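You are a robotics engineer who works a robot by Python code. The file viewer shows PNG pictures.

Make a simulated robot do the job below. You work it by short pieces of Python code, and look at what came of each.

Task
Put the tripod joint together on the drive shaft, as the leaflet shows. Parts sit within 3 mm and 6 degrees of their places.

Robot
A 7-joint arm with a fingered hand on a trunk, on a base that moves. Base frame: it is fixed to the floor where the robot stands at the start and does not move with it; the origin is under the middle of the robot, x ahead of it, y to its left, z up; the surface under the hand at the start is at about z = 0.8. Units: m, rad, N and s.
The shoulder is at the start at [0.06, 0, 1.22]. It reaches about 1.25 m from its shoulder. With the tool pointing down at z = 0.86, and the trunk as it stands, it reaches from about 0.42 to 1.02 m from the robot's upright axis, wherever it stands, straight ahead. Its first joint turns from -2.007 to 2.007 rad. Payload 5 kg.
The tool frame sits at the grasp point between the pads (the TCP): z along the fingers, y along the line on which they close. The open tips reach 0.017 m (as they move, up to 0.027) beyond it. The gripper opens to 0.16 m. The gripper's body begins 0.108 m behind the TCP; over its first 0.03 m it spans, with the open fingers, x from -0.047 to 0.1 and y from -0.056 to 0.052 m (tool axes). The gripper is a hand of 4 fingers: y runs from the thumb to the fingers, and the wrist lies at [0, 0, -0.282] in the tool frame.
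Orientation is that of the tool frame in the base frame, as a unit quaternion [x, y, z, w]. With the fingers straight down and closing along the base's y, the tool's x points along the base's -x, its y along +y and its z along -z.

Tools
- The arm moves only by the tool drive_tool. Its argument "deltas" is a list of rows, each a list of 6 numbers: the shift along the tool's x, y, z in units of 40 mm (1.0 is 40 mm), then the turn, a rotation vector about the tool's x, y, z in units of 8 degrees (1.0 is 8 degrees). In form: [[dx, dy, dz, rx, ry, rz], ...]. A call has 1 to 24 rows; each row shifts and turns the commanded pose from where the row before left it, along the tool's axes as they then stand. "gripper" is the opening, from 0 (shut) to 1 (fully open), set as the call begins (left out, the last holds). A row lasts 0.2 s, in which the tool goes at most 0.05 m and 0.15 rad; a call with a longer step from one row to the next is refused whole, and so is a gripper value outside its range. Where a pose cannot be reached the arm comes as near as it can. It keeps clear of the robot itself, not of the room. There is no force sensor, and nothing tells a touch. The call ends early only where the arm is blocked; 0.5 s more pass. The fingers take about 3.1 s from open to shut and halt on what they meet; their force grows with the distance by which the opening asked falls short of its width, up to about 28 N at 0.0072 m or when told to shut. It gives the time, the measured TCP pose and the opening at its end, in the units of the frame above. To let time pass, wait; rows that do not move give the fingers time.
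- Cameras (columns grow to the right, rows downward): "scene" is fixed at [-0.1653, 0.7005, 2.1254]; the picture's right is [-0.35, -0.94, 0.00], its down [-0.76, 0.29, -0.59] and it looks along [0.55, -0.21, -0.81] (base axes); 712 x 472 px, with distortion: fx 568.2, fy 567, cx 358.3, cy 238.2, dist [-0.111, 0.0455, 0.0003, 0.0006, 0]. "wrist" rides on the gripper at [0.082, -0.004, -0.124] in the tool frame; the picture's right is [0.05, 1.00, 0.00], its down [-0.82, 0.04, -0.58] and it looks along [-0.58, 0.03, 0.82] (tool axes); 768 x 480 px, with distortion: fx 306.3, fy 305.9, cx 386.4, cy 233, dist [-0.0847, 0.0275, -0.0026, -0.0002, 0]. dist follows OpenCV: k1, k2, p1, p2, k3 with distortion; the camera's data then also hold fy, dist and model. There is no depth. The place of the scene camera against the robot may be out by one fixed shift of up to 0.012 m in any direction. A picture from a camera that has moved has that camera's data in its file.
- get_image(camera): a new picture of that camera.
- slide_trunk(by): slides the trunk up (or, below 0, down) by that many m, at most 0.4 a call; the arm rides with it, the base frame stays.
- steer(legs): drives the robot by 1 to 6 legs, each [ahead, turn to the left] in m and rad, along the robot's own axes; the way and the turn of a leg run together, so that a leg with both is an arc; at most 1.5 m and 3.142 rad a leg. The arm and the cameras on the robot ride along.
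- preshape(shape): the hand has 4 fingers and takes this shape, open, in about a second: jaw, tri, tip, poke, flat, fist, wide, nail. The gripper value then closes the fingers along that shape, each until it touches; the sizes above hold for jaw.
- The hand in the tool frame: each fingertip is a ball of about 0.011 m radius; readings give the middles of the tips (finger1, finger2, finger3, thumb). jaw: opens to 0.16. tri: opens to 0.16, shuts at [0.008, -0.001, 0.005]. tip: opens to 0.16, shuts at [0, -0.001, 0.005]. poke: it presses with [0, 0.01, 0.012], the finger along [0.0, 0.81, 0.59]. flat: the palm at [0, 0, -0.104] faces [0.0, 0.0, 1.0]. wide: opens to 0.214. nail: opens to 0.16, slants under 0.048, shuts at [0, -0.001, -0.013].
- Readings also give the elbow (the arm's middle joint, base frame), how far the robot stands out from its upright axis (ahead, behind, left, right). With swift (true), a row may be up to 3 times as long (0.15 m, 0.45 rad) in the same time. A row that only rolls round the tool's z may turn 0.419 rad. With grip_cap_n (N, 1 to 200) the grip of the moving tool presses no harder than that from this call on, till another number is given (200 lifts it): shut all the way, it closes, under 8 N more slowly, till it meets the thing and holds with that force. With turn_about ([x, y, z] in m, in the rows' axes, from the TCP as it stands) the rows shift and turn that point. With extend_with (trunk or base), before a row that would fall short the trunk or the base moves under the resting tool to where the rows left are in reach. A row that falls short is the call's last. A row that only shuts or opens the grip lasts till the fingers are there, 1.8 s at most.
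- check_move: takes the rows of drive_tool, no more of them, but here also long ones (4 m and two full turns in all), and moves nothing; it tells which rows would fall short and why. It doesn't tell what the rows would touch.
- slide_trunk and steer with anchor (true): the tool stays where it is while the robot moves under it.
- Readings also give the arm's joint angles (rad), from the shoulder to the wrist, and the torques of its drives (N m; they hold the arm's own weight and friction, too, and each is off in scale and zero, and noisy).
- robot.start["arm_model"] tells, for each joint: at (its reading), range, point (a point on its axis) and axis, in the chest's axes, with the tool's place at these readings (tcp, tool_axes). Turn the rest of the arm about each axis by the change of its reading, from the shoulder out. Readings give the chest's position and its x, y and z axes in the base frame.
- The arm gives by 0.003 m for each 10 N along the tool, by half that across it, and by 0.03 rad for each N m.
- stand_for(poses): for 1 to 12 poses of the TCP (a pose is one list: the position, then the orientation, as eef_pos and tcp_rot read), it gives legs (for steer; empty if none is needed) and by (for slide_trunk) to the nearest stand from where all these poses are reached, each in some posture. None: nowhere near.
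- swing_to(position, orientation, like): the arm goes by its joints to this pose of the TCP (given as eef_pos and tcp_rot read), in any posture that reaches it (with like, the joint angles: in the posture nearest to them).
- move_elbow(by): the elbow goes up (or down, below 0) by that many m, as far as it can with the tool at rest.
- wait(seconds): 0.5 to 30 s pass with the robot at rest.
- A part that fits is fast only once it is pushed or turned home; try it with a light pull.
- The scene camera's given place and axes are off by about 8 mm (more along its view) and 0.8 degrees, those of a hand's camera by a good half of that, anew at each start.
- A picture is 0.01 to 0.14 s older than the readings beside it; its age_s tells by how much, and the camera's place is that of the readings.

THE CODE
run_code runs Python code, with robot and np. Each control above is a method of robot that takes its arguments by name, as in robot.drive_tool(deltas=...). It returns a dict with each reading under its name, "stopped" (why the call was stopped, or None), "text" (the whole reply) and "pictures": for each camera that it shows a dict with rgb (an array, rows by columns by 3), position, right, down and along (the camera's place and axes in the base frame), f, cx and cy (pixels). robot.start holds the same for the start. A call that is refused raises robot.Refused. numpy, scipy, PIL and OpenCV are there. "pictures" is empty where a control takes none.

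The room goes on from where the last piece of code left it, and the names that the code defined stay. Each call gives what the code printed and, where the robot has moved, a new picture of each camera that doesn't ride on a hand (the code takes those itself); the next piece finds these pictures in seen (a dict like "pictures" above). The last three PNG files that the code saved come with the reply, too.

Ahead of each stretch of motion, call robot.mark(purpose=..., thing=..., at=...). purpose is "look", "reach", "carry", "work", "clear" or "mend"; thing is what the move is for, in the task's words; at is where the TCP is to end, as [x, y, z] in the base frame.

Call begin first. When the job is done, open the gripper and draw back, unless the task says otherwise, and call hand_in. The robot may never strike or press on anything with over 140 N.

Request:
begin()

```text
The code runs in /workdir/runs/start0.
clock: 0.0
eef_pos: [0.6142, 0.3656, 1.2735]
tcp_rot: [-0.001, 1.0, 0.0, 0.0]
opening: 0.16
shape: jaw
fingertips: [[0.0309, 0.09, 0.0069], [0.0, 0.0896, 0.0078], [-0.0302, 0.0893, 0.0071], [-0.0004, -0.0926, 0.0046]]
joint angles: [-0.29, 0.38, 0.389, 1.562, -0.15, 1.229, -0.867]
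joint torques: [2.62, -29.07, 1.98, -17.47, -0.22, -0.38, -0.38]
elbow: [0.2686, 0.0806, 1.6697]
trunk travel left (down, up): [-0.575, 0.415]
robot x, y, heading: [0.0005, 0.003, -0.002]
stands out: [0.678, 0.31, 0.467, 0.35]
chest position: [0.0003, 0.0013, 1.2191]
chest axes: [[1.0, 0.0, -0.0001], [0.0, 1.0, -0.0002], [0.0001, 0.0002, 1.0]]
at 0 s; pictures: scene
```

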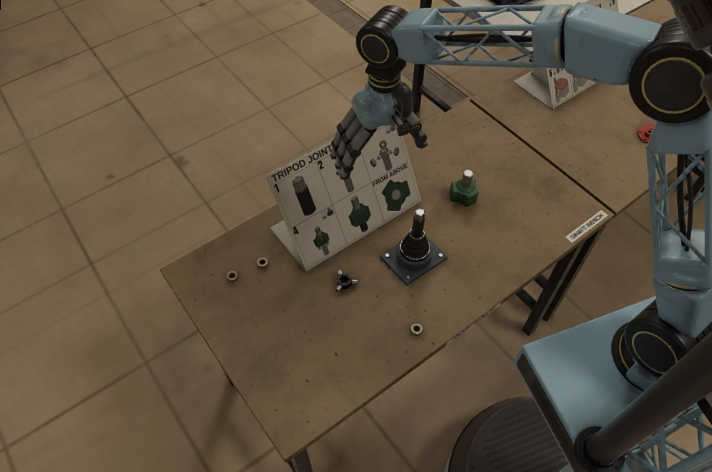

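```python
from PIL import Image
import cv2, os
print(os.getcwd())
print(robot.start.keys())
print(robot.start['arm_model'])
s=robot.get_image(camera='scene'); print(s.keys())
S0=s['pictures']['scene']
w=robot.get_image(camera='wrist'); W0=w['pictures']['wrist']
print({k:v for k,v in S0.items() if k!='rgb'})
print({k:v for k,v in W0.items() if k!='rgb'})
Image.fromarray(W0['rgb']).save('w0.png')
Image.fromarray(S0['rgb'][110:360,200:520]).resize((1280,1000),Image.BICUBIC).save('s0.png')
```

```text
/workdir/runs/start0
dict_keys(['stopped', 'text', 'clock', 'eef_pos', 'tcp_rot', 'opening', 'shape', 'fingertips', 'joint angles', 'joint torques', 'elbow', 'trunk travel left (down, up)', 'robot x, y, heading', 'stands out', 'chest position', 'chest axes', 'pictures', 'arm_model'])
{'at': [-0.28972, 0.38083, 0.38903, 1.56242, -0.15045, 1.22801, -0.86656], 'range': [[-1.95477, 1.95477], [-0.31416, 2.70526], [-2.56563, 2.56563], [0.03491, 2.56563], [-2.86234, 2.86234], [-2.00713, 2.00713], [-3.00197, 3.00197]], 'point': [[0.0599, -0.0002, -0.0999], [0.0599, -0.0002, 0.0001], [0.1133, 0.0156, 0.1391], [0.2686, 0.079, 0.4487], [0.3896, 0.1733, 0.4394], [0.6145, 0.3644, 0.3341], [0.6145, 0.3644, 0.2641]], 'axis': [[0.0001, 0.0002, -1.0], [-0.2856, 0.9583, 0.0002], [0.3561, 0.106, 0.9284], [-0.6018, 0.7861, 0.1411], [0.7178, 0.6098, -0.336], [-0.6475, 0.7621, 0.0], [0.0001, 0.0, -1.0]], 'slides': [False, False, False, False, False, False, False], 'tcp': [0.6145, 0.3644, 0.0524], 'tool_axes': [[-1.0, -0.0001, -0.0001], [-0.0001, 1.0, 0.0], [0.0001, 0.0, -1.0]]}
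dict_keys(['stopped', 'text', 'taken', 'pictures'])
{'position': array([-0.1653,  0.7005,  2.1254]), 'right': array([-0.3519, -0.936 ,  0.    ]), 'down': array([-0.7588,  0.2853, -0.5855]), 'along': array([ 0.5481, -0.2061, -0.8107]), 'f': 568.2, 'cx': 358.3, 'cy': 238.2, 'fy': 567.0, 'dist': array([-0.111 ,  0.0455,  0.0003,  0.0006,  0.    ]), 'model': 'radial', 'age_s': 0.022}
{'position': array([0.5321, 0.3602, 1.3954]), 'right': array([-5.080e-02,  9.987e-01,  2.000e-04]), 'down': array([0.8161, 0.0414, 0.5764]), 'along': array([ 0.5757,  0.0295, -0.8172]), 'f': 306.3, 'cx': 386.4, 'cy': 233.0, 'fy': 305.9, 'dist': array([-0.0847,  0.0275, -0.0026, -0.0002,  0.    ]), 'model': 'radial', 'age_s': 0.027}
at 0 s; pictures: w0.png, s0.png
```

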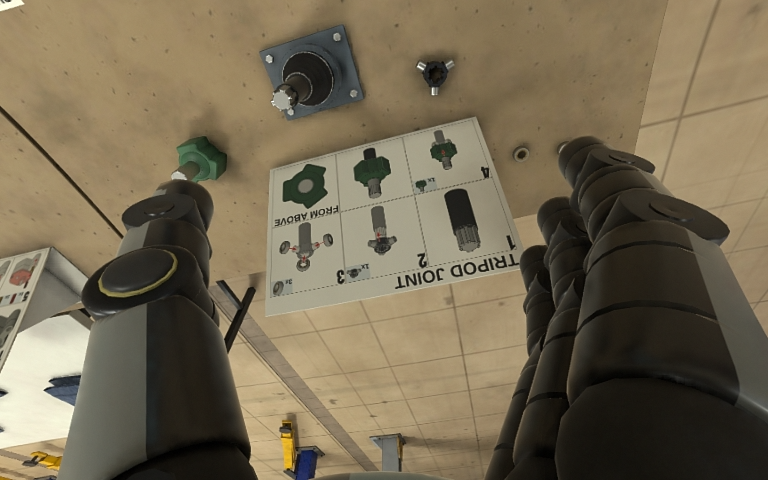

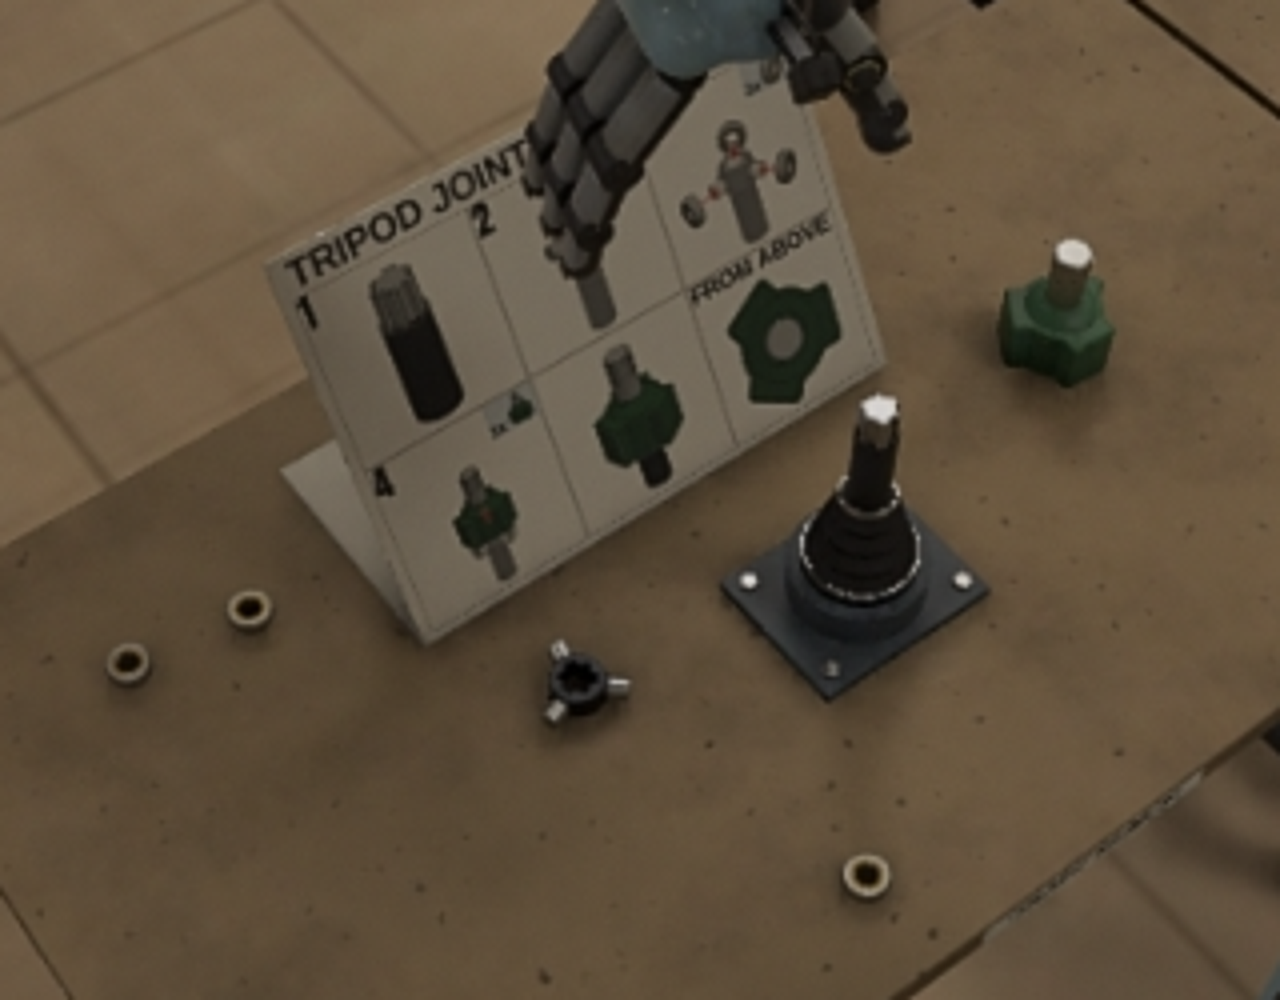

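```python
im=W0['rgb']
Image.fromarray(im[105:325,250:535][::-1,::-1]).resize((1425,1100),Image.LANCZOS).save('a.png')
Image.fromarray(im[10:200,160:560]).resize((1600,760),Image.LANCZOS).save('b.png')
```

```text
at 0 s; pictures: a.png, b.png
```

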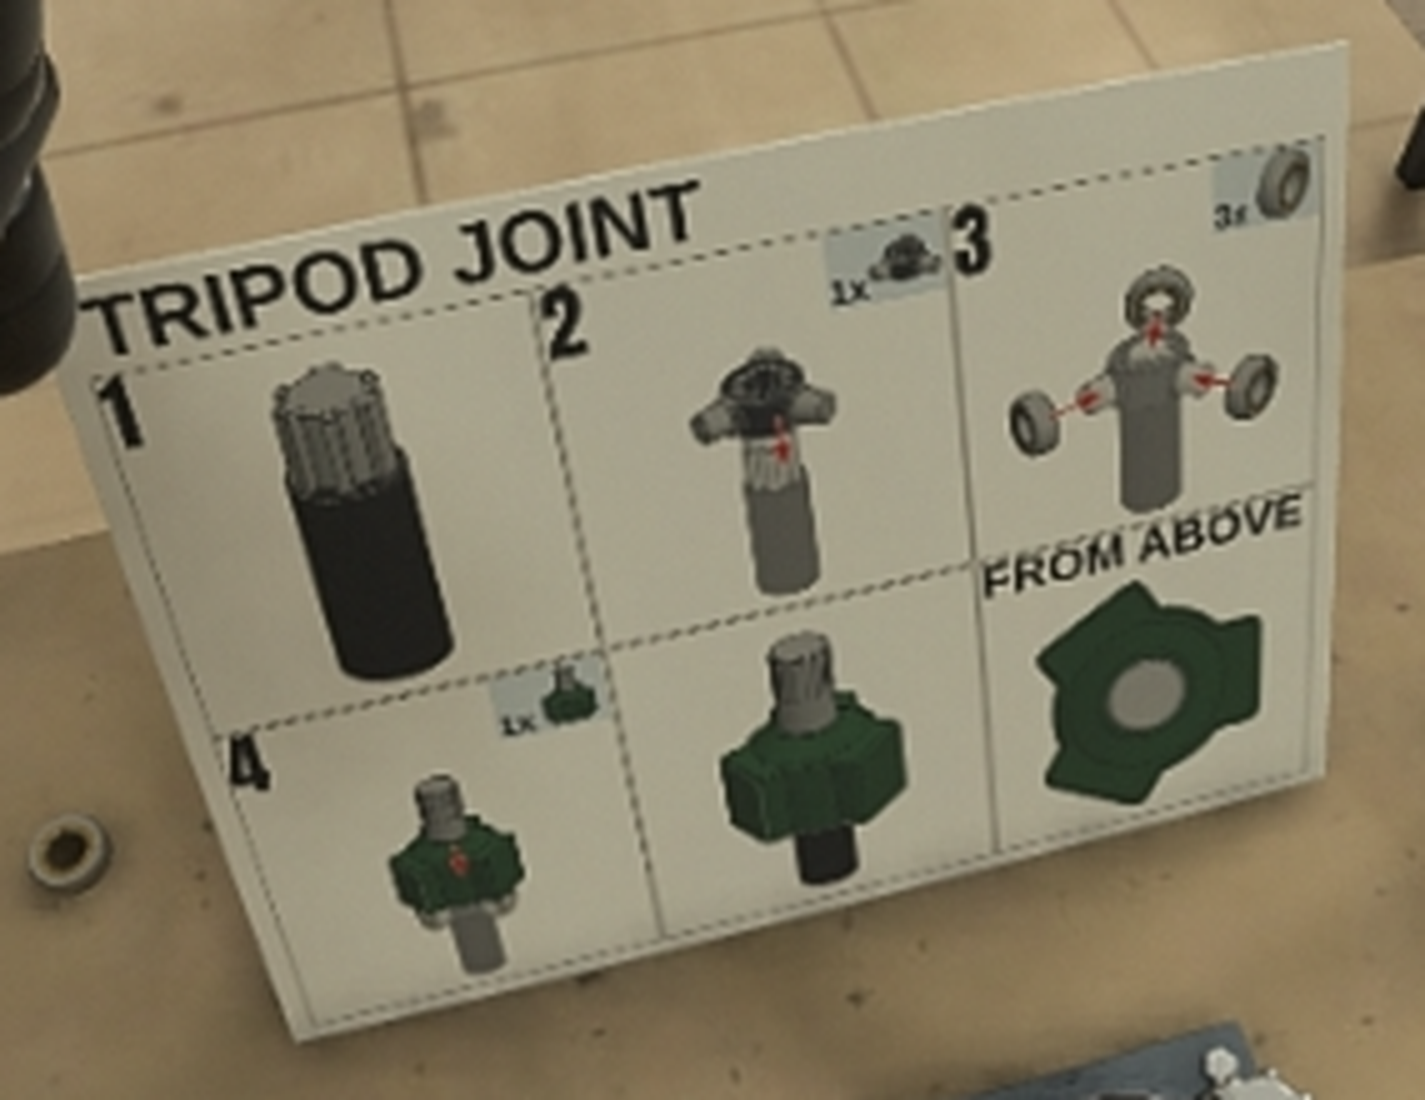

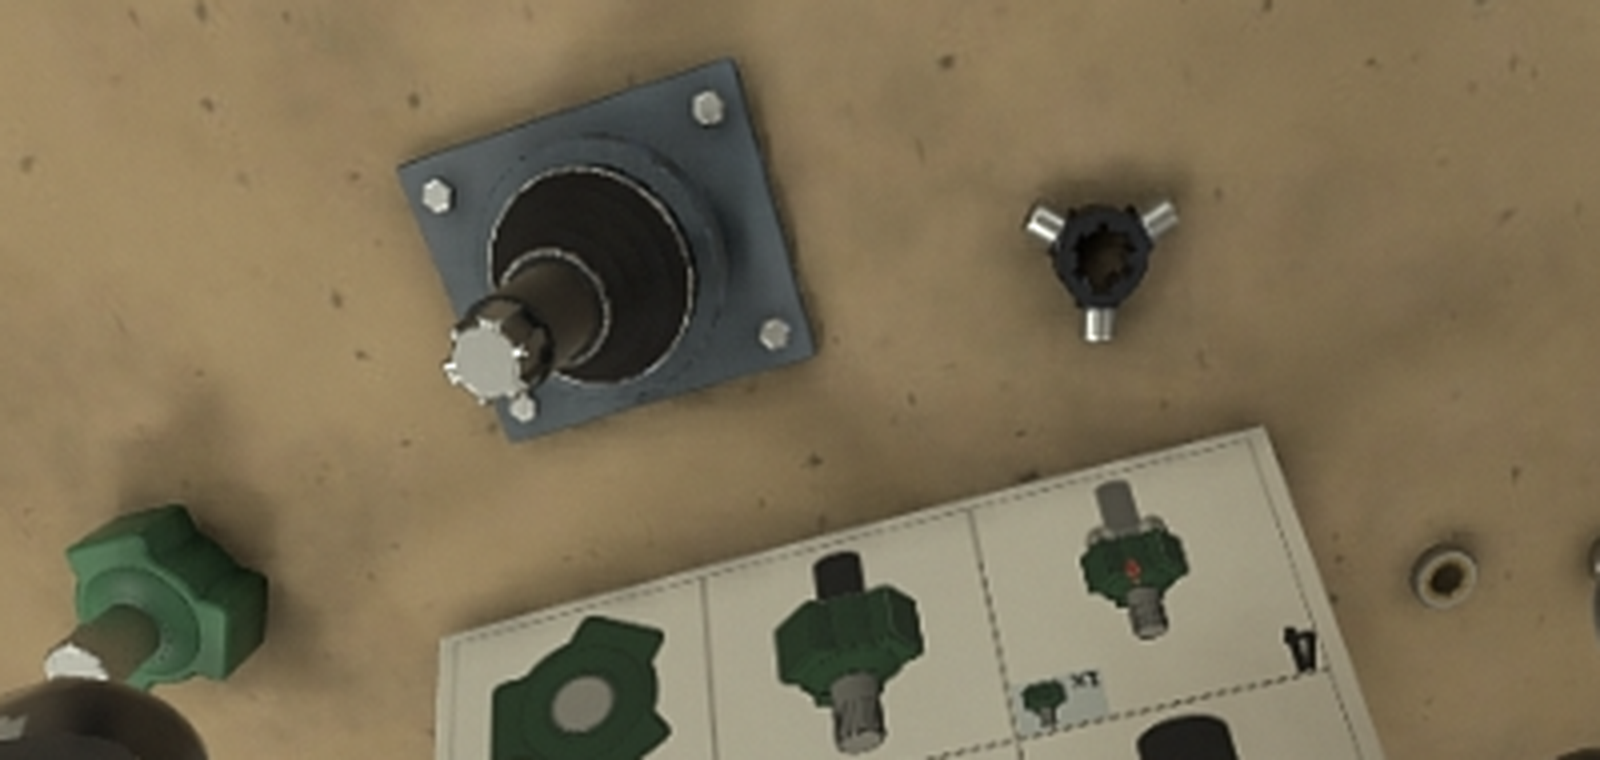

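```python
from scipy.spatial.transform import Rotation as Rot
np.set_printoptions(precision=4,suppress=True,linewidth=150)
def Kof(c): return np.array([[c['f'],0,c['cx']],[0,c['fy'],c['cy']],[0,0,1.]])
def Rof(c):
    R=np.array([c['right'],c['down'],c['along']]).T
    u,_,vt=np.linalg.svd(R); return u@vt
def ray(c,px):
    p=cv2.undistortPointsIter(np.array([[px]],float),Kof(c),np.array(c['dist'],float),None,None,(3,50,1e-9))[0,0]
    d=Rof(c)@np.array([p[0],p[1],1]); return np.array(c['position']),d/np.linalg.norm(d)
def proj(c,P):
    P=np.atleast_2d(np.array(P,float)); q=(P-c['position'])@Rof(c)
    return cv2.projectPoints(q,np.zeros(3),np.zeros(3),Kof(c),np.array(c['dist'],float))[0][:,0]
def onz(c,px,z):
    o,d=ray(c,px); return o+d*(z-o[2])/d[2]
def tri(obs):
    A=np.zeros((3,3));b=np.zeros(3);rs=[]
    for c,px in obs:
        o,d=ray(c,px);M=np.eye(3)-np.outer(d,d);A+=M;b+=M@o;rs.append((o,M))
    P=np.linalg.solve(A,b); return P,[np.linalg.norm(M@(P-o)) for o,M in rs]
def zs(x,y): return (200+(x+.5)/4-.5,110+(y+.5)/4-.5)
def zw(x,y): return (160+(x+.5)/4-.5,10+(y+.5)/4-.5)
pts={'shafttop':(zs(879,408),zw(487,360)),'spider':(zs(577,678),zw(1102,260)),'houstop':(zs(1073,254),zw(76,665)),
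'rollerA':(zs(249,608),zw(1446,578)),'bolt1':(zs(748,580),zw(775,333)),'bolt2':(zs(832,668),zw(708,107)),'bolt3':(zs(962,580),zw(437,196)),
'leafBL':(zs(428,645),zw(1265,427)),'leafBR':(zs(886,366),zw(441,638)),'leafTL':(zs(266,263),(523,269))}
for k,(a,b) in pts.items(): print(k,*tri([(S0,a),(W0,b)]))
for k,a in {'rB':zs(128,662),'rA':zs(249,608),'rC':zs(866,875),'leafback':zs(281,470),'t1':(161,269),'t2':(285,461),'t3':(613,213),'t4':(470,99)}.items(): print(k,onz(S0,a,0.81),onz(S0,a,0.8))
```

```text
shafttop [0.6165 0.2391 1.0036] [np.float64(0.0025623842981067077), np.float64(0.002562384298106786)]
spider [0.6043 0.4502 0.8152] [np.float64(0.0025604569725083525), np.float64(0.002560456972508147)]
houstop [0.7672 0.008  0.9091] [np.float64(0.004203501324050629), np.float64(0.004203501324050579)]
rollerA [0.7395 0.6443 0.8105] [np.float64(0.0030087433012805885), np.float64(0.003008743301280801)]
bolt1 [0.6425 0.3091 0.8088] [np.float64(0.00274154314476318), np.float64(0.002741543144763218)]
bolt2 [0.5548 0.2826 0.8097] [np.float64(0.003243076701115368), np.float64(0.0032430767011154236)]
bolt3 [0.5915 0.166  0.8077] [np.float64(0.004265189265615184), np.float64(0.004265189265615074)]
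leafBL [0.6716 0.5368 0.8061] [np.float64(0.0011473354385743409), np.float64(0.001147335438574407)]
leafBR [0.8103 0.1237 0.7774] [np.float64(0.0032879669533443065), np.float64(0.0032879669533443234)]
leafTL [0.8225 0.5786 1.0599] [np.float64(0.0012847948537240256), np.float64(0.001284794853724094)]
rB [0.7291 0.7356 0.81  ] [0.7359 0.7358 0.8   ]
rA [0.743  0.6457 0.81  ] [0.7499 0.6452 0.8   ]
rC [0.4036 0.3279 0.81  ] [0.4079 0.325  0.8   ]
leafback [0.8517 0.5926 0.81  ] [0.8594 0.5918 0.8   ]
t1 [0.8182 0.9178 0.81  ] [0.8257 0.9195 0.8   ]
t2 [0.2006 0.7398 0.81  ] [0.2034 0.7401 0.8   ]
t3 [ 0.5418 -0.3858  0.81  ] [ 0.5472 -0.394   0.8   ]
t4 [ 1.1523 -0.2145  0.81  ] [ 1.1623 -0.2214  0.8   ]
at 0 s; pictures: none, as the robot has not moved
```

```python
def crop(im,cx,cy,h,s=10,gamma=1.0,interp=cv2.INTER_CUBIC,w=None):
    w=w or h
    M=np.array([[s,0,-(cx-w)*s],[0,s,-(cy-h)*s]],float)
    o=cv2.warpAffine(im,M,(int(2*w*s),int(2*h*s)),flags=interp)
    return (255*(o/255.)**gamma).astype(np.uint8)
ims=[robot.get_image(camera='wrist')['pictures']['wrist']['rgb'].astype(float) for i in range(4)]
print(np.std(ims,axis=0).mean())
ims2=[robot.get_image(camera='scene')['pictures']['scene']['rgb'].astype(float) for i in range(4)]
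print(np.std(ims2,axis=0).mean())
A=np.mean(ims,axis=0).astype(np.uint8);B=np.mean(ims2,axis=0).astype(np.uint8)
r1=np.hstack([crop(A,435,76,25,10,.6),crop(A,285,97,25,10,.8),crop(A,521,154,25,10,.8)])
r2=np.hstack([crop(B,346,280,16,15.625,.55),crop(B,419,218,16,15.625,.7),crop(B,416,329,16,15.625,.7)])
Image.fromarray(np.vstack([r1,r2])).save('a.png')
Image.fromarray(np.hstack([crop(A,305,245,35,10,.9),crop(A,465,220,35,10,.9)])[::-1,::-1]).save('b.png')
```

```text
6.716827673764107
0.6025384397963026
at 0 s; pictures: a.png, b.png
```

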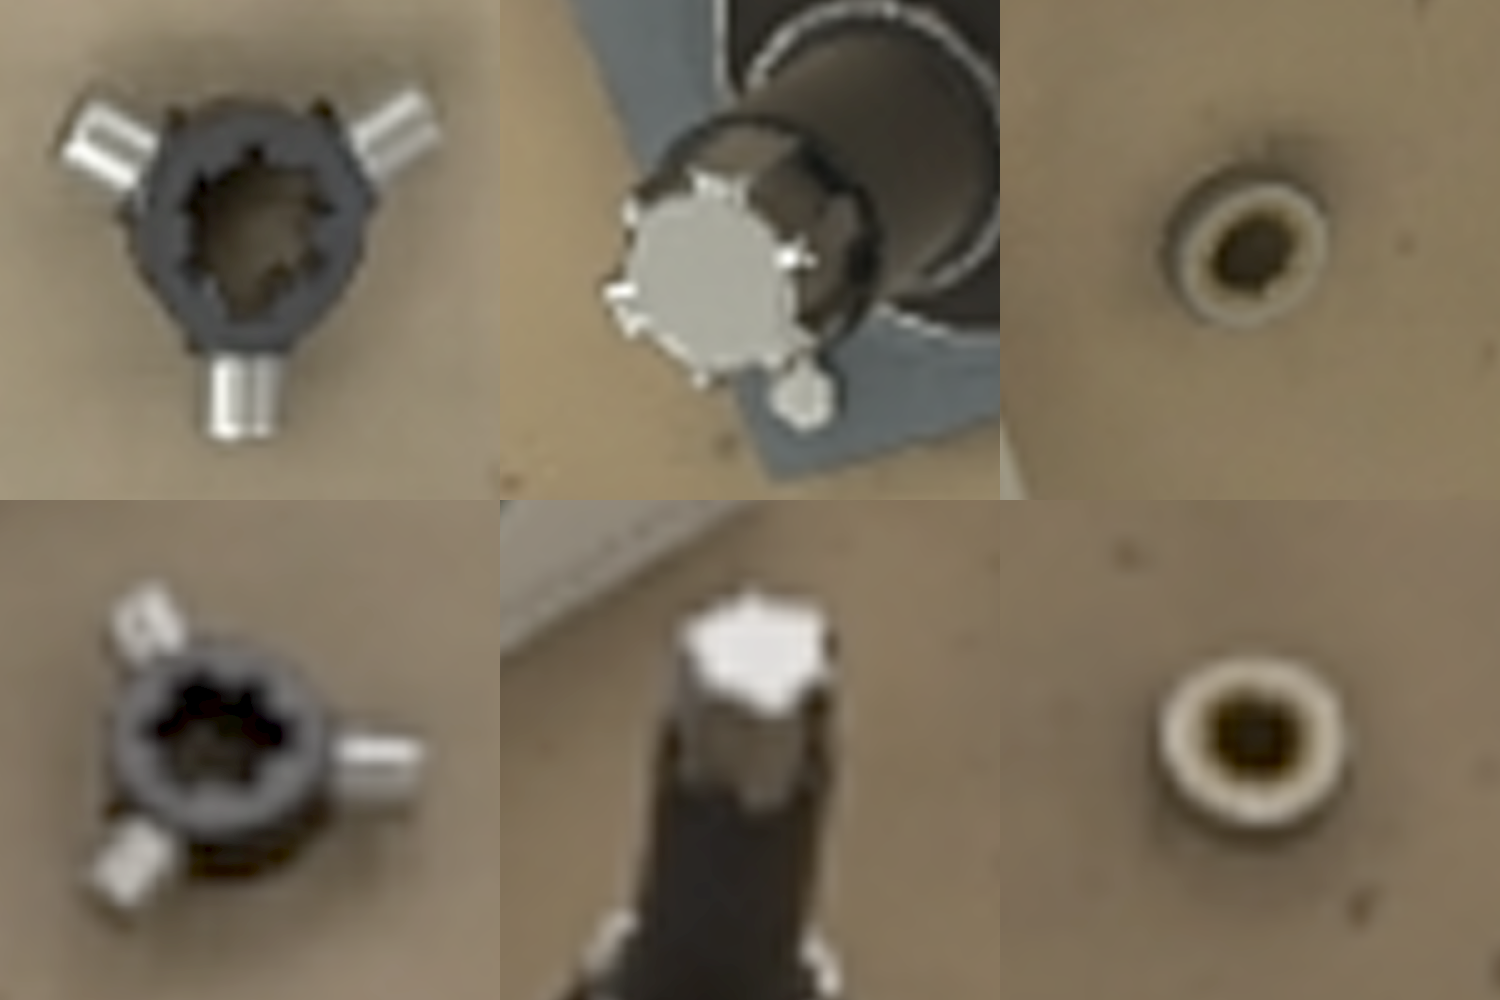

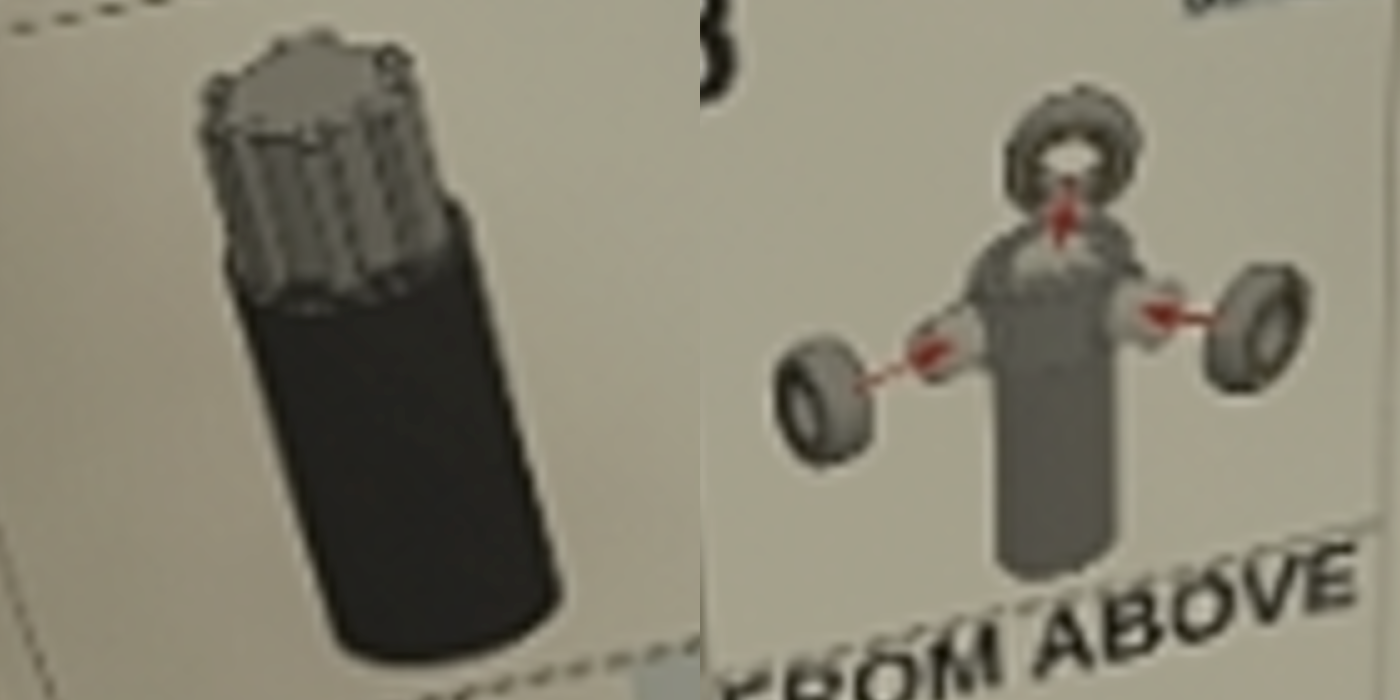

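```python
from scipy.optimize import least_squares
c0=onz(S0,(419-16+(757-500)/15.625,218-16+(650-500)/15.625),1.0036)
for p in [(755,598),(815,615),(825,665),(772,705),(705,680),(688,632)]:
    P=onz(S0,(419-16+(p[0]-500)/15.625,218-16+(p[1]-500)/15.625),1.0036)-c0; print(round(np.degrees(np.arctan2(P[1],P[0]))),round(np.linalg.norm(P),4),end=' | ')
print()
c0=onz(W0,(260+21.2,72+28),1.0036)
for p in [(720,185),(795,258),(770,350),(700,378),(622,310),(630,210)]:
    P=onz(W0,(260+(p[0]-500)/10,72+p[1]/10),1.0036)-c0; print(round(np.degrees(np.arctan2(P[1],P[0]))),round(np.linalg.norm(P),4),end=' | ')
print()
T=np.array([onz(W0,(410+p[0]/10,51+p[1]/10),0.81) for p in [(243,438),(428,110),(80,125)]]); print(T,T.mean(0),np.degrees(np.arctan2(*(T-T.mean(0))[:,1::-1].T)),np.linalg.norm(T-T.mean(0),axis=1))
AM=robot.start['arm_model']; q0=np.array(AM['at']); QR=np.array(AM['range']); AP=np.array(AM['point']); AA=np.array(AM['axis']); AA/=np.linalg.norm(AA,axis=1)[:,None]
chest0=np.array(robot.start['chest position'])
def fk(q,chest=None,allp=False):
    chest=chest0 if chest is None else chest
    R=np.eye(3);t=np.zeros(3);pts=[]
    for i in range(7):
        pts.append(R@AP[i]+t+chest)
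        Ri=Rot.from_rotvec(AA[i]*(q[i]-q0[i])).as_matrix()
        t=t+R@(AP[i]-Ri@AP[i]);R=R@Ri
    p=R@np.array(AM['tcp'])+t+chest;Rt=R@np.array(AM['tool_axes']).T
    return (p,Rt,pts) if allp else (p,Rt)
def ik(p,R,qi,chest=None,w=0.01):
    def f(q):
        pp,RR=fk(q,chest); return np.r_[(pp-p)*10,Rot.from_matrix(R.T@RR).as_rotvec()*3,w*(q-qi)]
    r=least_squares(f,np.clip(qi,QR[:,0]+1e-3,QR[:,1]-1e-3),bounds=(QR[:,0],QR[:,1]))
    return r.x,np.linalg.norm(r.fun[:6])
def Rdown(yaw):  # yaw 0: camera on the robot's side
    return Rot.from_euler('z',yaw,degrees=True).as_matrix()@np.diag([-1.,1,-1])
def Rins(th,t,under=True):
    u=np.array([np.cos(np.radians(th)),np.sin(np.radians(th)),0]);t=np.radians(t)
    z=-u*np.cos(t)-np.array([0,0,1])*np.sin(t); up=np.array([0,0,1])*np.cos(t)-u*np.sin(t)
    x=-up if under else up
    return np.array([x,np.cross(z,x),z]).T
for th in [-20,100,220,40,160,280]:
  for t,under in [(35,True),(20,True),(0,False),(25,False)]:
    u=np.array([np.cos(np.radians(th)),np.sin(np.radians(th)),0])
    best=None
    for q7 in (-2,0,2):
        qi=q0.copy();qi[6]=q7
        q,e=ik(np.array([.616,.239,.99])+u*.05,Rins(th,t,under),qi)
        if best is None or e<best[1]-1e-3: best=(q,e)
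    print(th,t,under,best[0].round(2),round(best[1],3))
```

```text
-23 0.0108 | -74 0.0123 | -127 0.0112 | 168 0.0114 | 105 0.0108 | 51 0.0116 | 
168 0.0113 | 105 0.0109 | 37 0.0101 | -14 0.0121 | -72 0.0123 | -131 0.0119 | 
[[0.6368 0.4518 0.81  ]
 [0.5817 0.4765 0.81  ]
 [0.5877 0.4173 0.81  ]] [0.6021 0.4485 0.81  ] [   5.4026  126.0264 -114.6737] [0.0349 0.0346 0.0344]
-20 35 True [-0.2   1.06 -0.06  1.23  0.46  1.74  1.93] 0.0
-20 20 True [-0.16  1.21 -0.01  1.06  0.52  1.99  1.98] 0.0
-20 0 False [ 0.3   1.6   1.06  1.01  0.    2.01 -0.51] 0.255
-20 25 False [-0.06  1.17  0.19  1.12  0.37  1.86 -1.08] 0.0
100 35 True [-1.31  1.08 -0.79  1.62 -0.14  1.16  0.58] 0.0
100 20 True [-1.33  1.22 -0.8   1.53 -0.26  1.33  0.66] 0.0
100 0 False [-0.87  1.19 -0.03  1.41 -0.95  1.88 -2.02] 0.0
100 25 False [-0.75  0.98  0.1   1.56 -0.87  1.58 -2.01] 0.0
220 35 True [ 0.39  0.68  0.59  2.57 -0.34 -0.8  -1.99] 0.046
220 20 True [ 0.7   1.07  0.79  2.57 -0.48 -1.01 -2.36] 0.124
220 0 False [-1.32  1.82 -0.96  2.52 -2.56  2.01 -0.14] 0.0
220 25 False [ 0.47  0.85  0.6   2.57 -0.47 -1.02  1.06] 0.131
40 35 True [-0.55  1.16 -0.11  1.02 -0.1   1.9   1.34] 0.0
40 20 True [-0.68  1.25 -0.38  1.   -0.    2.01  1.18] 0.376
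40 0 False [-0.87  1.35 -0.67  1.11 -0.    2.01 -2.22] 1.113
40 25 False [-0.65  1.24 -0.34  0.97 -0.    2.01 -1.92] 0.181
160 35 True [-0.26  0.76  0.67  2.36 -1.9   1.31  1.24] 0.0
160 20 True [-1.07  0.78 -0.15  2.35  1.3  -1.11 -1.56] 0.0
160 0 False [-0.89  1.    0.08  2.27 -1.85  1.67 -1.47] 0.0
160 25 False [-0.61  0.75  0.32  2.36 -1.9   1.32 -1.71] 0.0
280 35 True [ 0.94  1.36  1.26  1.95 -0.43  0.72 -3.  ] 0.0
280 20 True [ 1.03  1.69  1.39  1.9  -0.53  0.85 -3.  ] 0.0
280 0 False [ 0.39  1.1   0.31  1.81  1.09  1.43 -1.23] 0.0
280 25 False [ 0.26  0.85  0.2   1.92  1.05  1.15 -1.12] 0.0
at 0 s; pictures: none, as the robot has not moved
```

```python
from scipy.spatial.transform import Slerp
import pickle
LOG=[]; ST={}
def upd(r):
    ST['r']=r; ST['p']=np.array(r['eef_pos']); ST['R']=Rot.from_quat(r['tcp_rot']).as_matrix(); ST['q']=np.array(r['joint angles']); ST['chest']=np.array(r['chest position'])
upd(robot.start); ST['cp']=ST['p'].copy(); ST['cR']=Rdown(0)
def show(r):
    print('t',r['clock'],'stop',r['stopped'],'p',ST['p'],'dp(mm)',((ST['p']-ST['cp'])*1e3).round(1),'dR(deg)',np.degrees(Rot.from_matrix(ST['R']@ST['cR'].T).as_rotvec()).round(2),'open',r['opening'])
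    print('  q',ST['q'],'tq',r['joint torques'],'chest',ST['chest'])
def rows_for(wps,step=0.04,astep=0.12,p=None,R=None):
    p=ST['cp'].copy() if p is None else p; R=ST['cR'].copy() if R is None else R; rows=[]
    for wp in wps:
        p1=np.array(wp[0],float); R1=R if wp[1] is None else wp[1]; st=wp[2] if len(wp)>2 else step
        rv=Rot.from_matrix(R.T@R1).as_rotvec(); n=max(1,int(np.ceil(max(np.linalg.norm(p1-p)/st,np.linalg.norm(rv)/astep)-1e-6)))
        dp=(p1-p)/n; dR=Rot.from_rotvec(rv/n).as_matrix()
        for i in range(n):
            rows.append([float(v) for v in np.r_[R.T@dp/0.04,np.degrees(rv/n)/8]]); p=p+dp; R=R@dR
    return rows,p,R
def go(wps,grip=None,step=0.04,astep=0.12,**kw):
    rows,p,R=rows_for(wps,step,astep)
    if grip is not None: kw['gripper']=float(grip)
    n=int(np.ceil(len(rows)/24)); m=int(np.ceil(len(rows)/n))
    for i in range(0,len(rows),m):
        r=robot.drive_tool(deltas=rows[i:i+m],**kw); upd(r)
        if r['stopped']: print('STOPPED',r['text']); break
    ST['cp'],ST['cR']=p,R; show(r); return r
def snap(name,cam='wrist',n=3,save=True):
    ps=[robot.get_image(camera=cam)['pictures'][cam] for i in range(n)]
    c=dict(ps[-1]); c['rgb']=np.mean([p['rgb'].astype(float) for p in ps],axis=0).round().astype(np.uint8)
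    c.update(name=name,p=ST['p'].copy(),R=ST['R'].copy(),cp=ST['cp'].copy(),cR=ST['cR'].copy(),tips=np.array(ST['r']['fingertips']),opening=ST['r']['opening'],q=ST['q'].copy())
    V[name]=c
    if save: Image.fromarray(c['rgb']).save(name+'.png')
    return c
V={}
snap('w0',save=False); snap('s0','scene',save=False)
robot.mark(purpose='reach',thing='spider',at=[0.602,0.4485,0.82])
r=robot.preshape(shape='tip'); upd(r); print(r['text'])
r=go([([0.607,0.415,1.09],Rdown(3))],grip=0.45); print(r['text'])
snap('w1');
```

```text
clock: 0.9
eef_pos: [0.6142, 0.3656, 1.2735]
tcp_rot: [-0.001, 1.0, 0.0, 0.0]
opening: 0.16
shape: tip
fingertips: [[0.03, 0.1238, -0.0137], [0.0, 0.0896, 0.0078], [-0.03, 0.1238, -0.0141], [-0.0001, -0.0928, 0.0044]]
joint angles: [-0.29, 0.38, 0.389, 1.562, -0.15, 1.229, -0.867]
joint torques: [2.58, -29.58, 2.17, -17.22, -0.16, -0.46, -0.43]
elbow: [0.2686, 0.0806, 1.6697]
trunk travel left (down, up): [-0.575, 0.415]
robot x, y, heading: [0.0005, 0.003, -0.002]
stands out: [0.678, 0.31, 0.504, 0.35]
chest position: [0.0003, 0.0014, 1.2191]
chest axes: [[1.0, 0.0, -0.0001], [0.0, 1.0, -0.0002], [0.0001, 0.0002, 1.0]]
t 2.5 stop None p [0.6067 0.4133 1.088 ] dp(mm) [-0.3 -1.7 -2. ] dR(deg) [-0.23  0.11 -0.02] open 0.0914
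  q [-0.384  0.579  0.365  1.686 -0.25   0.925 -0.777] tq [2.17, -33.11, 2.95, -15.44, -0.28, -0.41, -0.35] chest [-0.0005 -0.0004  1.2198]
clock: 2.5
eef_pos: [0.6067, 0.4133, 1.088]
tcp_rot: [-0.026, 1.0, -0.002, -0.001]
opening: 0.0914
shape: tip
fingertips: [[0.0294, 0.1232, -0.013], [0.0003, 0.0498, 0.0058], [-0.03, 0.1227, -0.013], [0.0001, -0.0617, 0.0039]]
joint angles: [-0.384, 0.579, 0.365, 1.686, -0.25, 0.925, -0.777]
joint torques: [2.17, -33.11, 2.95, -15.44, -0.28, -0.41, -0.35]
elbow: [0.3397, 0.1295, 1.6143]
joints allow a turn about the tool's z of: [4.712, -2.793]
trunk travel left (down, up): [-0.575, 0.415]
robot x, y, heading: [0.0005, 0.003, -0.002]
stands out: [0.674, 0.31, 0.553, 0.35]
chest position: [-0.0005, -0.0004, 1.2198]
chest axes: [[1.0, -0.0001, 0.0004], [0.0001, 1.0, 0.0002], [-0.0004, -0.0002, 1.0]]
at 3 s; pictures: scene, w1.png
```

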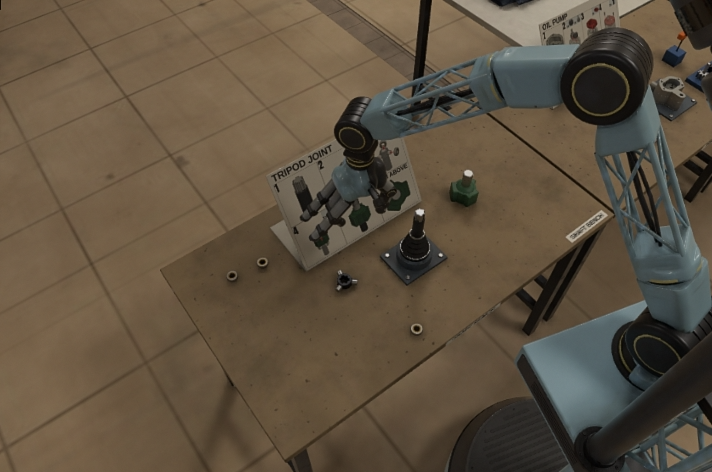

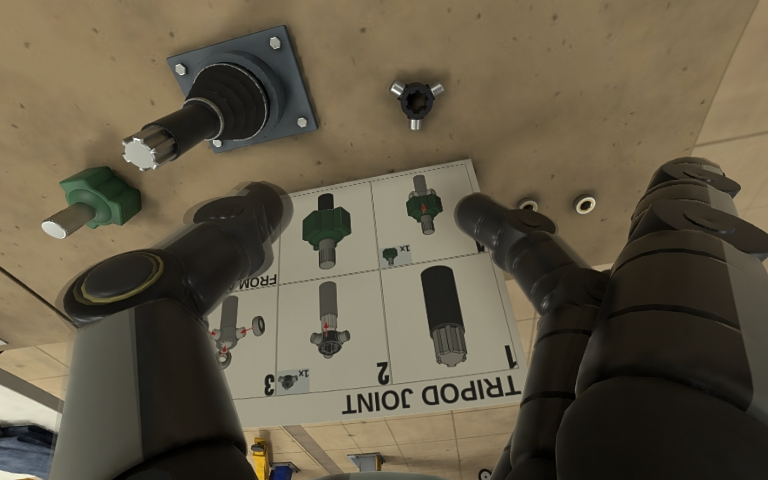

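```python
print(V['w1']['position'])
c=snap('w1',save=False); print(c['position'],c['age_s'])
A=c['rgb']
Image.fromarray(np.hstack([crop(A,416,103,35,8,.6),crop(A,150,145,35,8,.8),crop(A,584,204,25,11.2,.8)])).save('a.png')
Image.fromarray(crop(A,345,290,125,5,1,w=160)[::-1,::-1]).save('b.png')
```

```text
[0.5259 0.4063 1.2128]
[0.5259 0.4063 1.2128] 0.027
at 3 s; pictures: a.png, b.png
```

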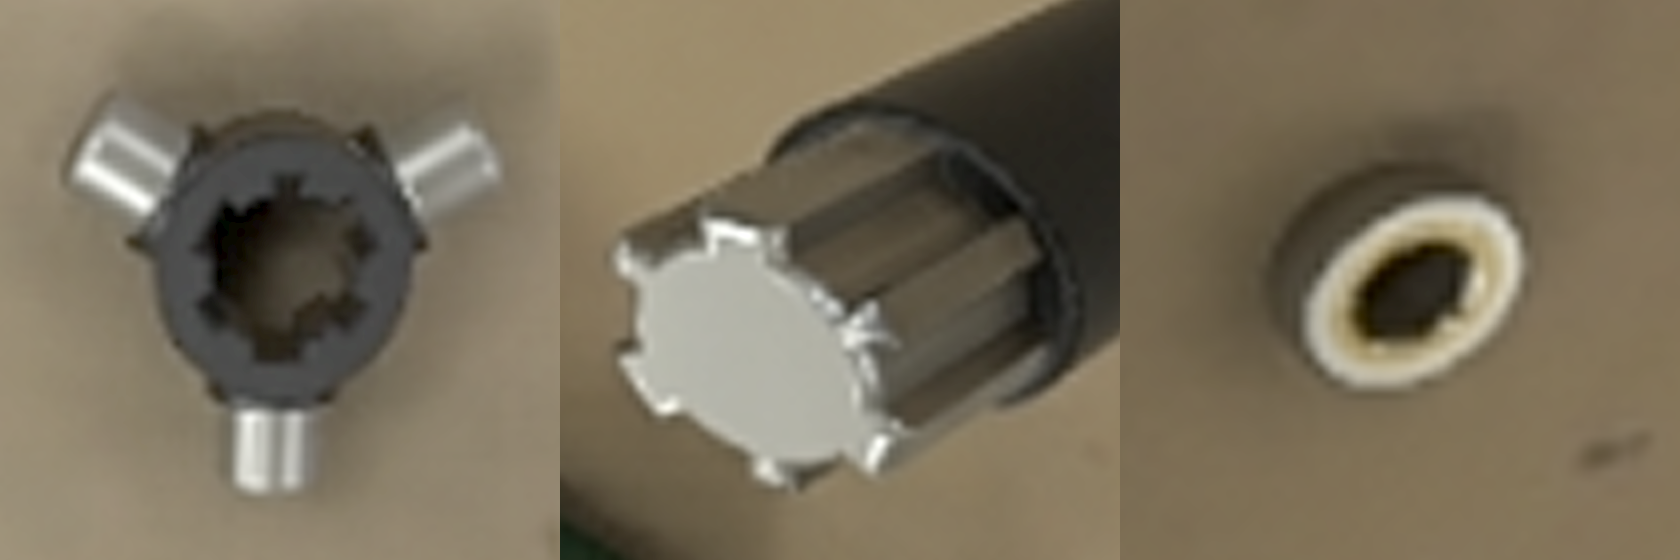

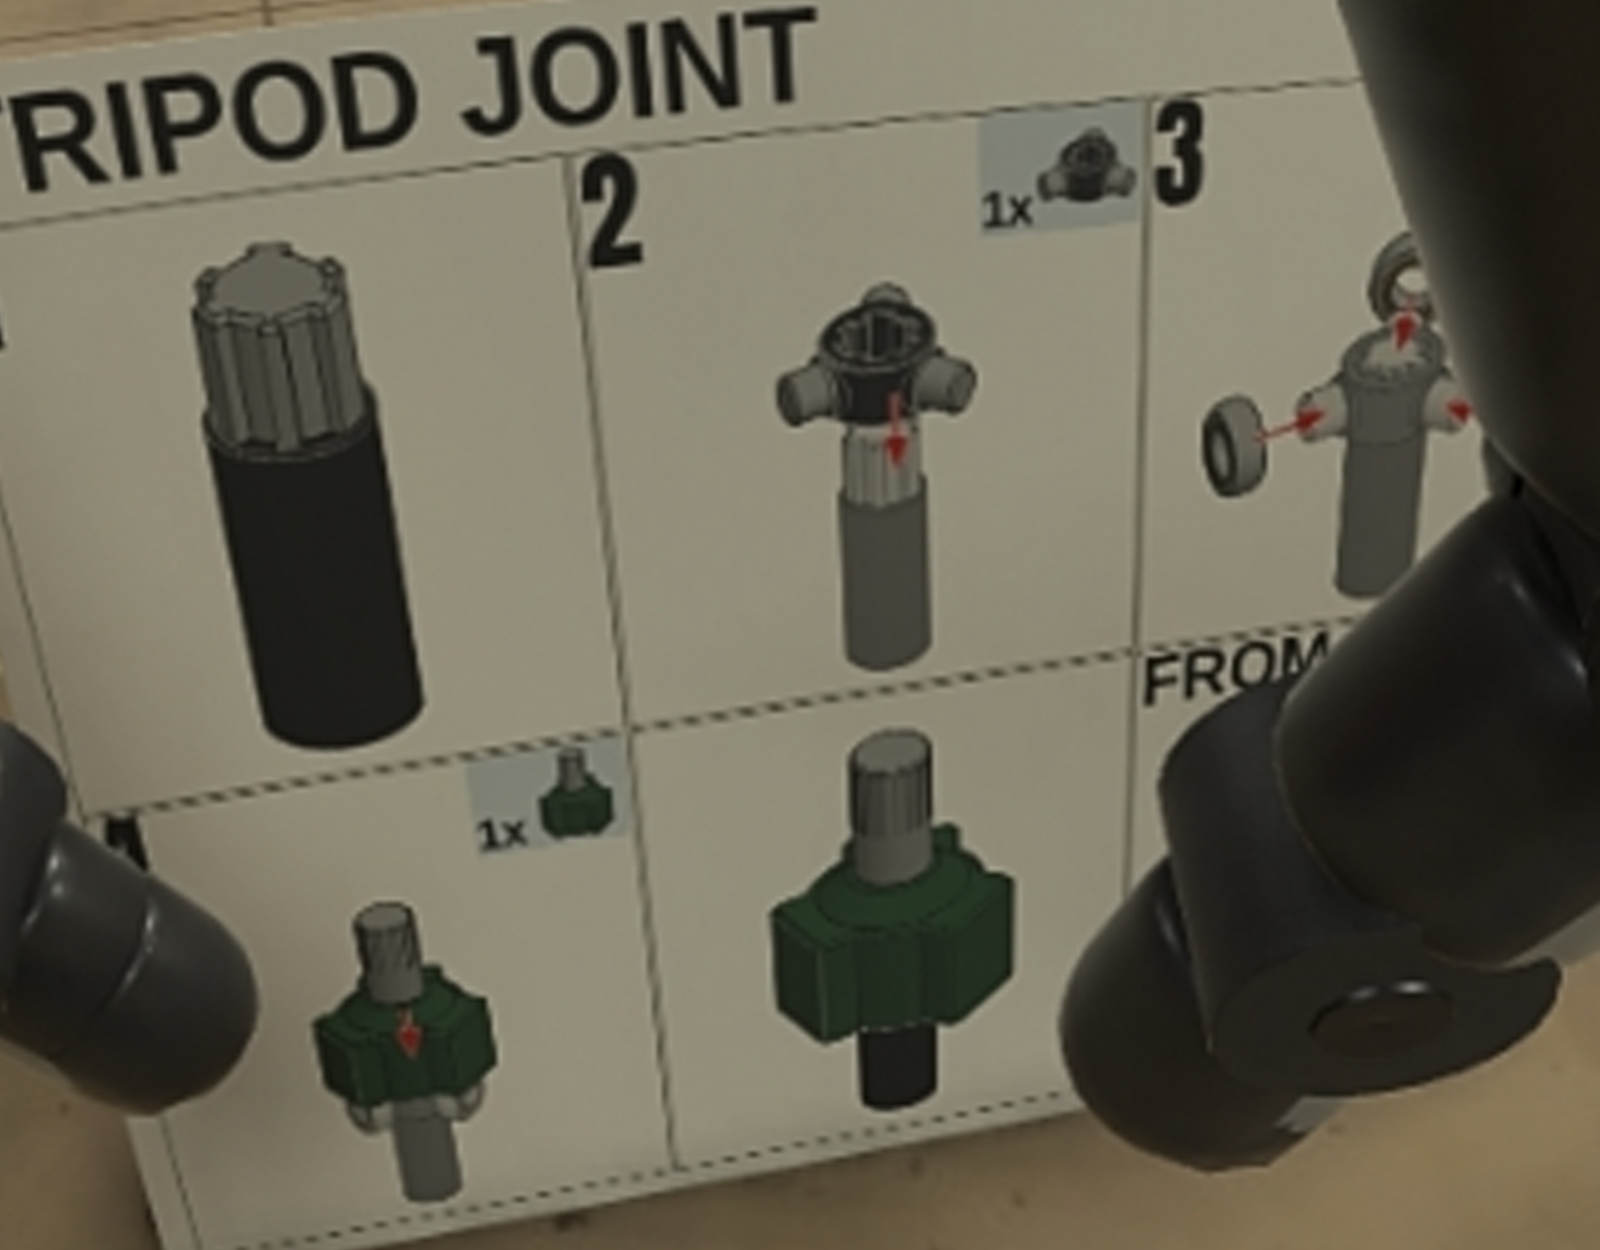

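```python
def rect(c,ctr,h=0.04,n=600,ex=(0,-1,0),ey=(-1,0,0),gamma=1.0):
    # picture right = ex, down = ey ; default: top view, +x up, +y left
    g=(np.arange(n)+.5)/n*2*h-h; X,Y=np.meshgrid(g,g)
    P=np.array(ctr)+X[...,None]*np.array(ex,float)+Y[...,None]*np.array(ey,float)
    uv=proj(c,P.reshape(-1,3)).reshape(n,n,2).astype(np.float32)
    o=cv2.remap(c['rgb'],uv[...,0],uv[...,1],cv2.INTER_CUBIC)
    return (255*(o/255.)**gamma).astype(np.uint8)
w0,w1=V['w0'],V['w1']
Ps,e=tri([(w0,(281.2,100)),(w1,(115+(748-560)/8,110+352/8))]);print(Ps,e)
Pp,e=tri([(w0,(410+25,51+23.5)),(w1,(381+283/8,68+270/8))]);print(Pp,e)
Image.fromarray(np.vstack([np.hstack([rect(w0,Ps,.02),rect(w1,Ps,.02)]),np.hstack([rect(w0,Pp,.025,gamma=.6),rect(w1,Pp,.025,gamma=.6)])])).save('a.png')
```

```text
[0.6153 0.24   1.0143] [np.float64(0.001033911242956262), np.float64(0.001033911242956438)]
[0.6035 0.4494 0.8138] [np.float64(0.001534602420734164), np.float64(0.0015346024207342315)]
at 3 s; pictures: a.png
```

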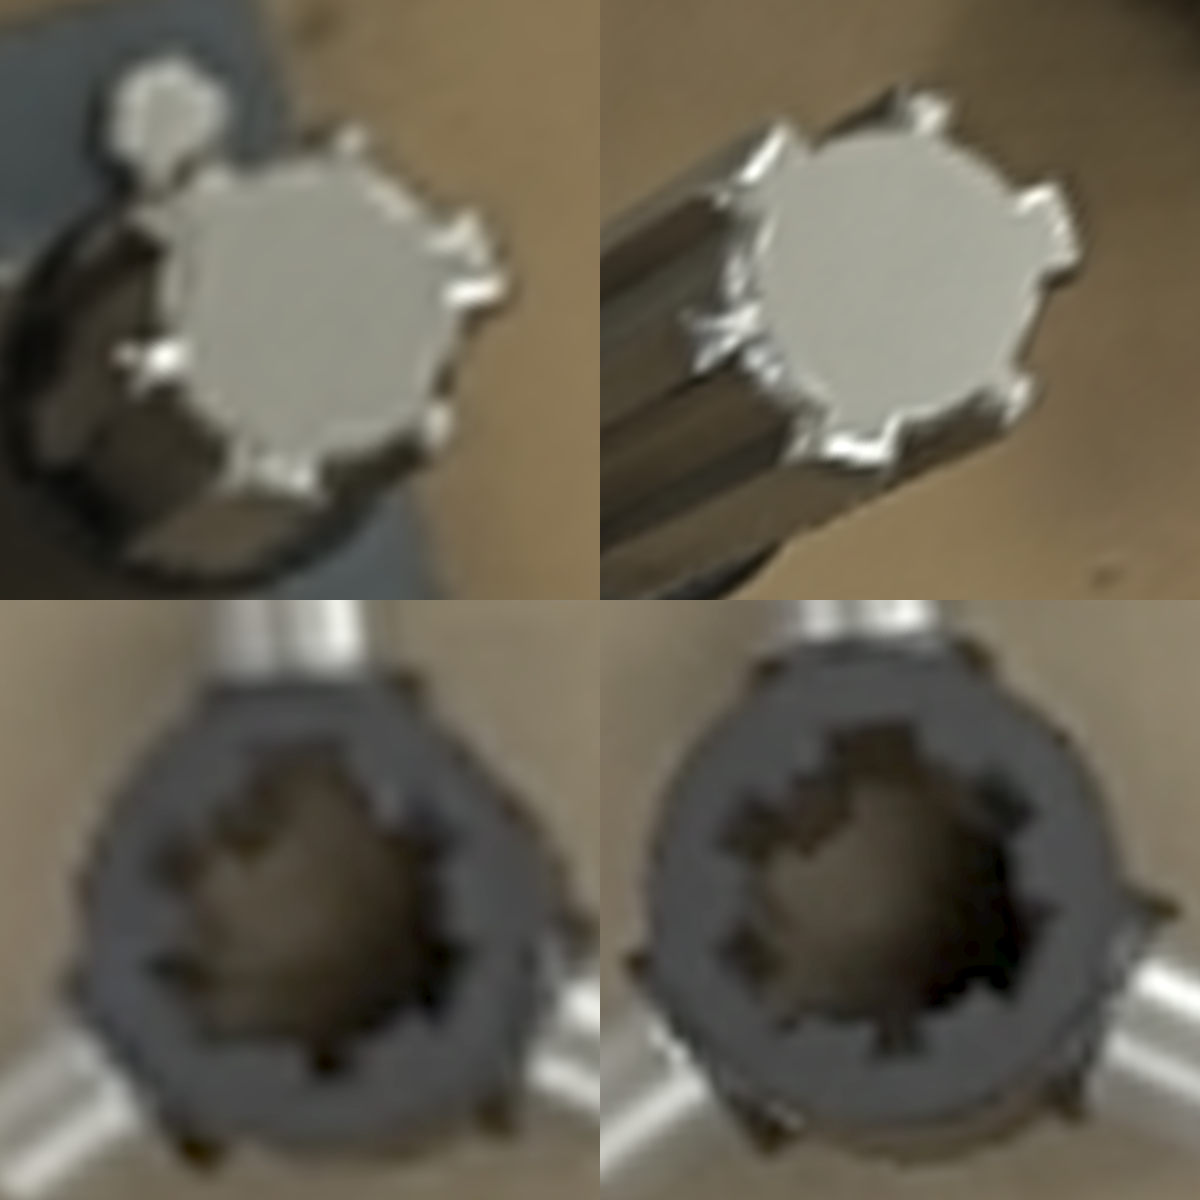

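```python
r=go([([0.604,0.449,0.93],Rdown(5.5)),([0.604,0.449,0.89],None,0.025)])
c=snap('w2'); print(c['position'],r['fingertips'])
```

```text
t 4.8 stop None p [0.6052 0.449  0.8905] dp(mm) [1.2 0.  0.5] dR(deg) [-0.11 -0.12  0.  ] open 0.0725
  q [-0.489  0.862  0.284  1.676 -0.363  0.656 -0.698] tq [2.81, -39.62, 3.25, -12.49, -0.32, -0.47, -0.33] chest [-0.     -0.0001  1.2198]
[0.5237 0.4363 1.014 ] [[0.03, 0.1257, -0.0145], [0.0, 0.0475, 0.0057], [-0.0302, 0.1257, -0.0152], [0.0004, -0.0487, 0.0038]]
at 5 s; pictures: scene, w2.png
```

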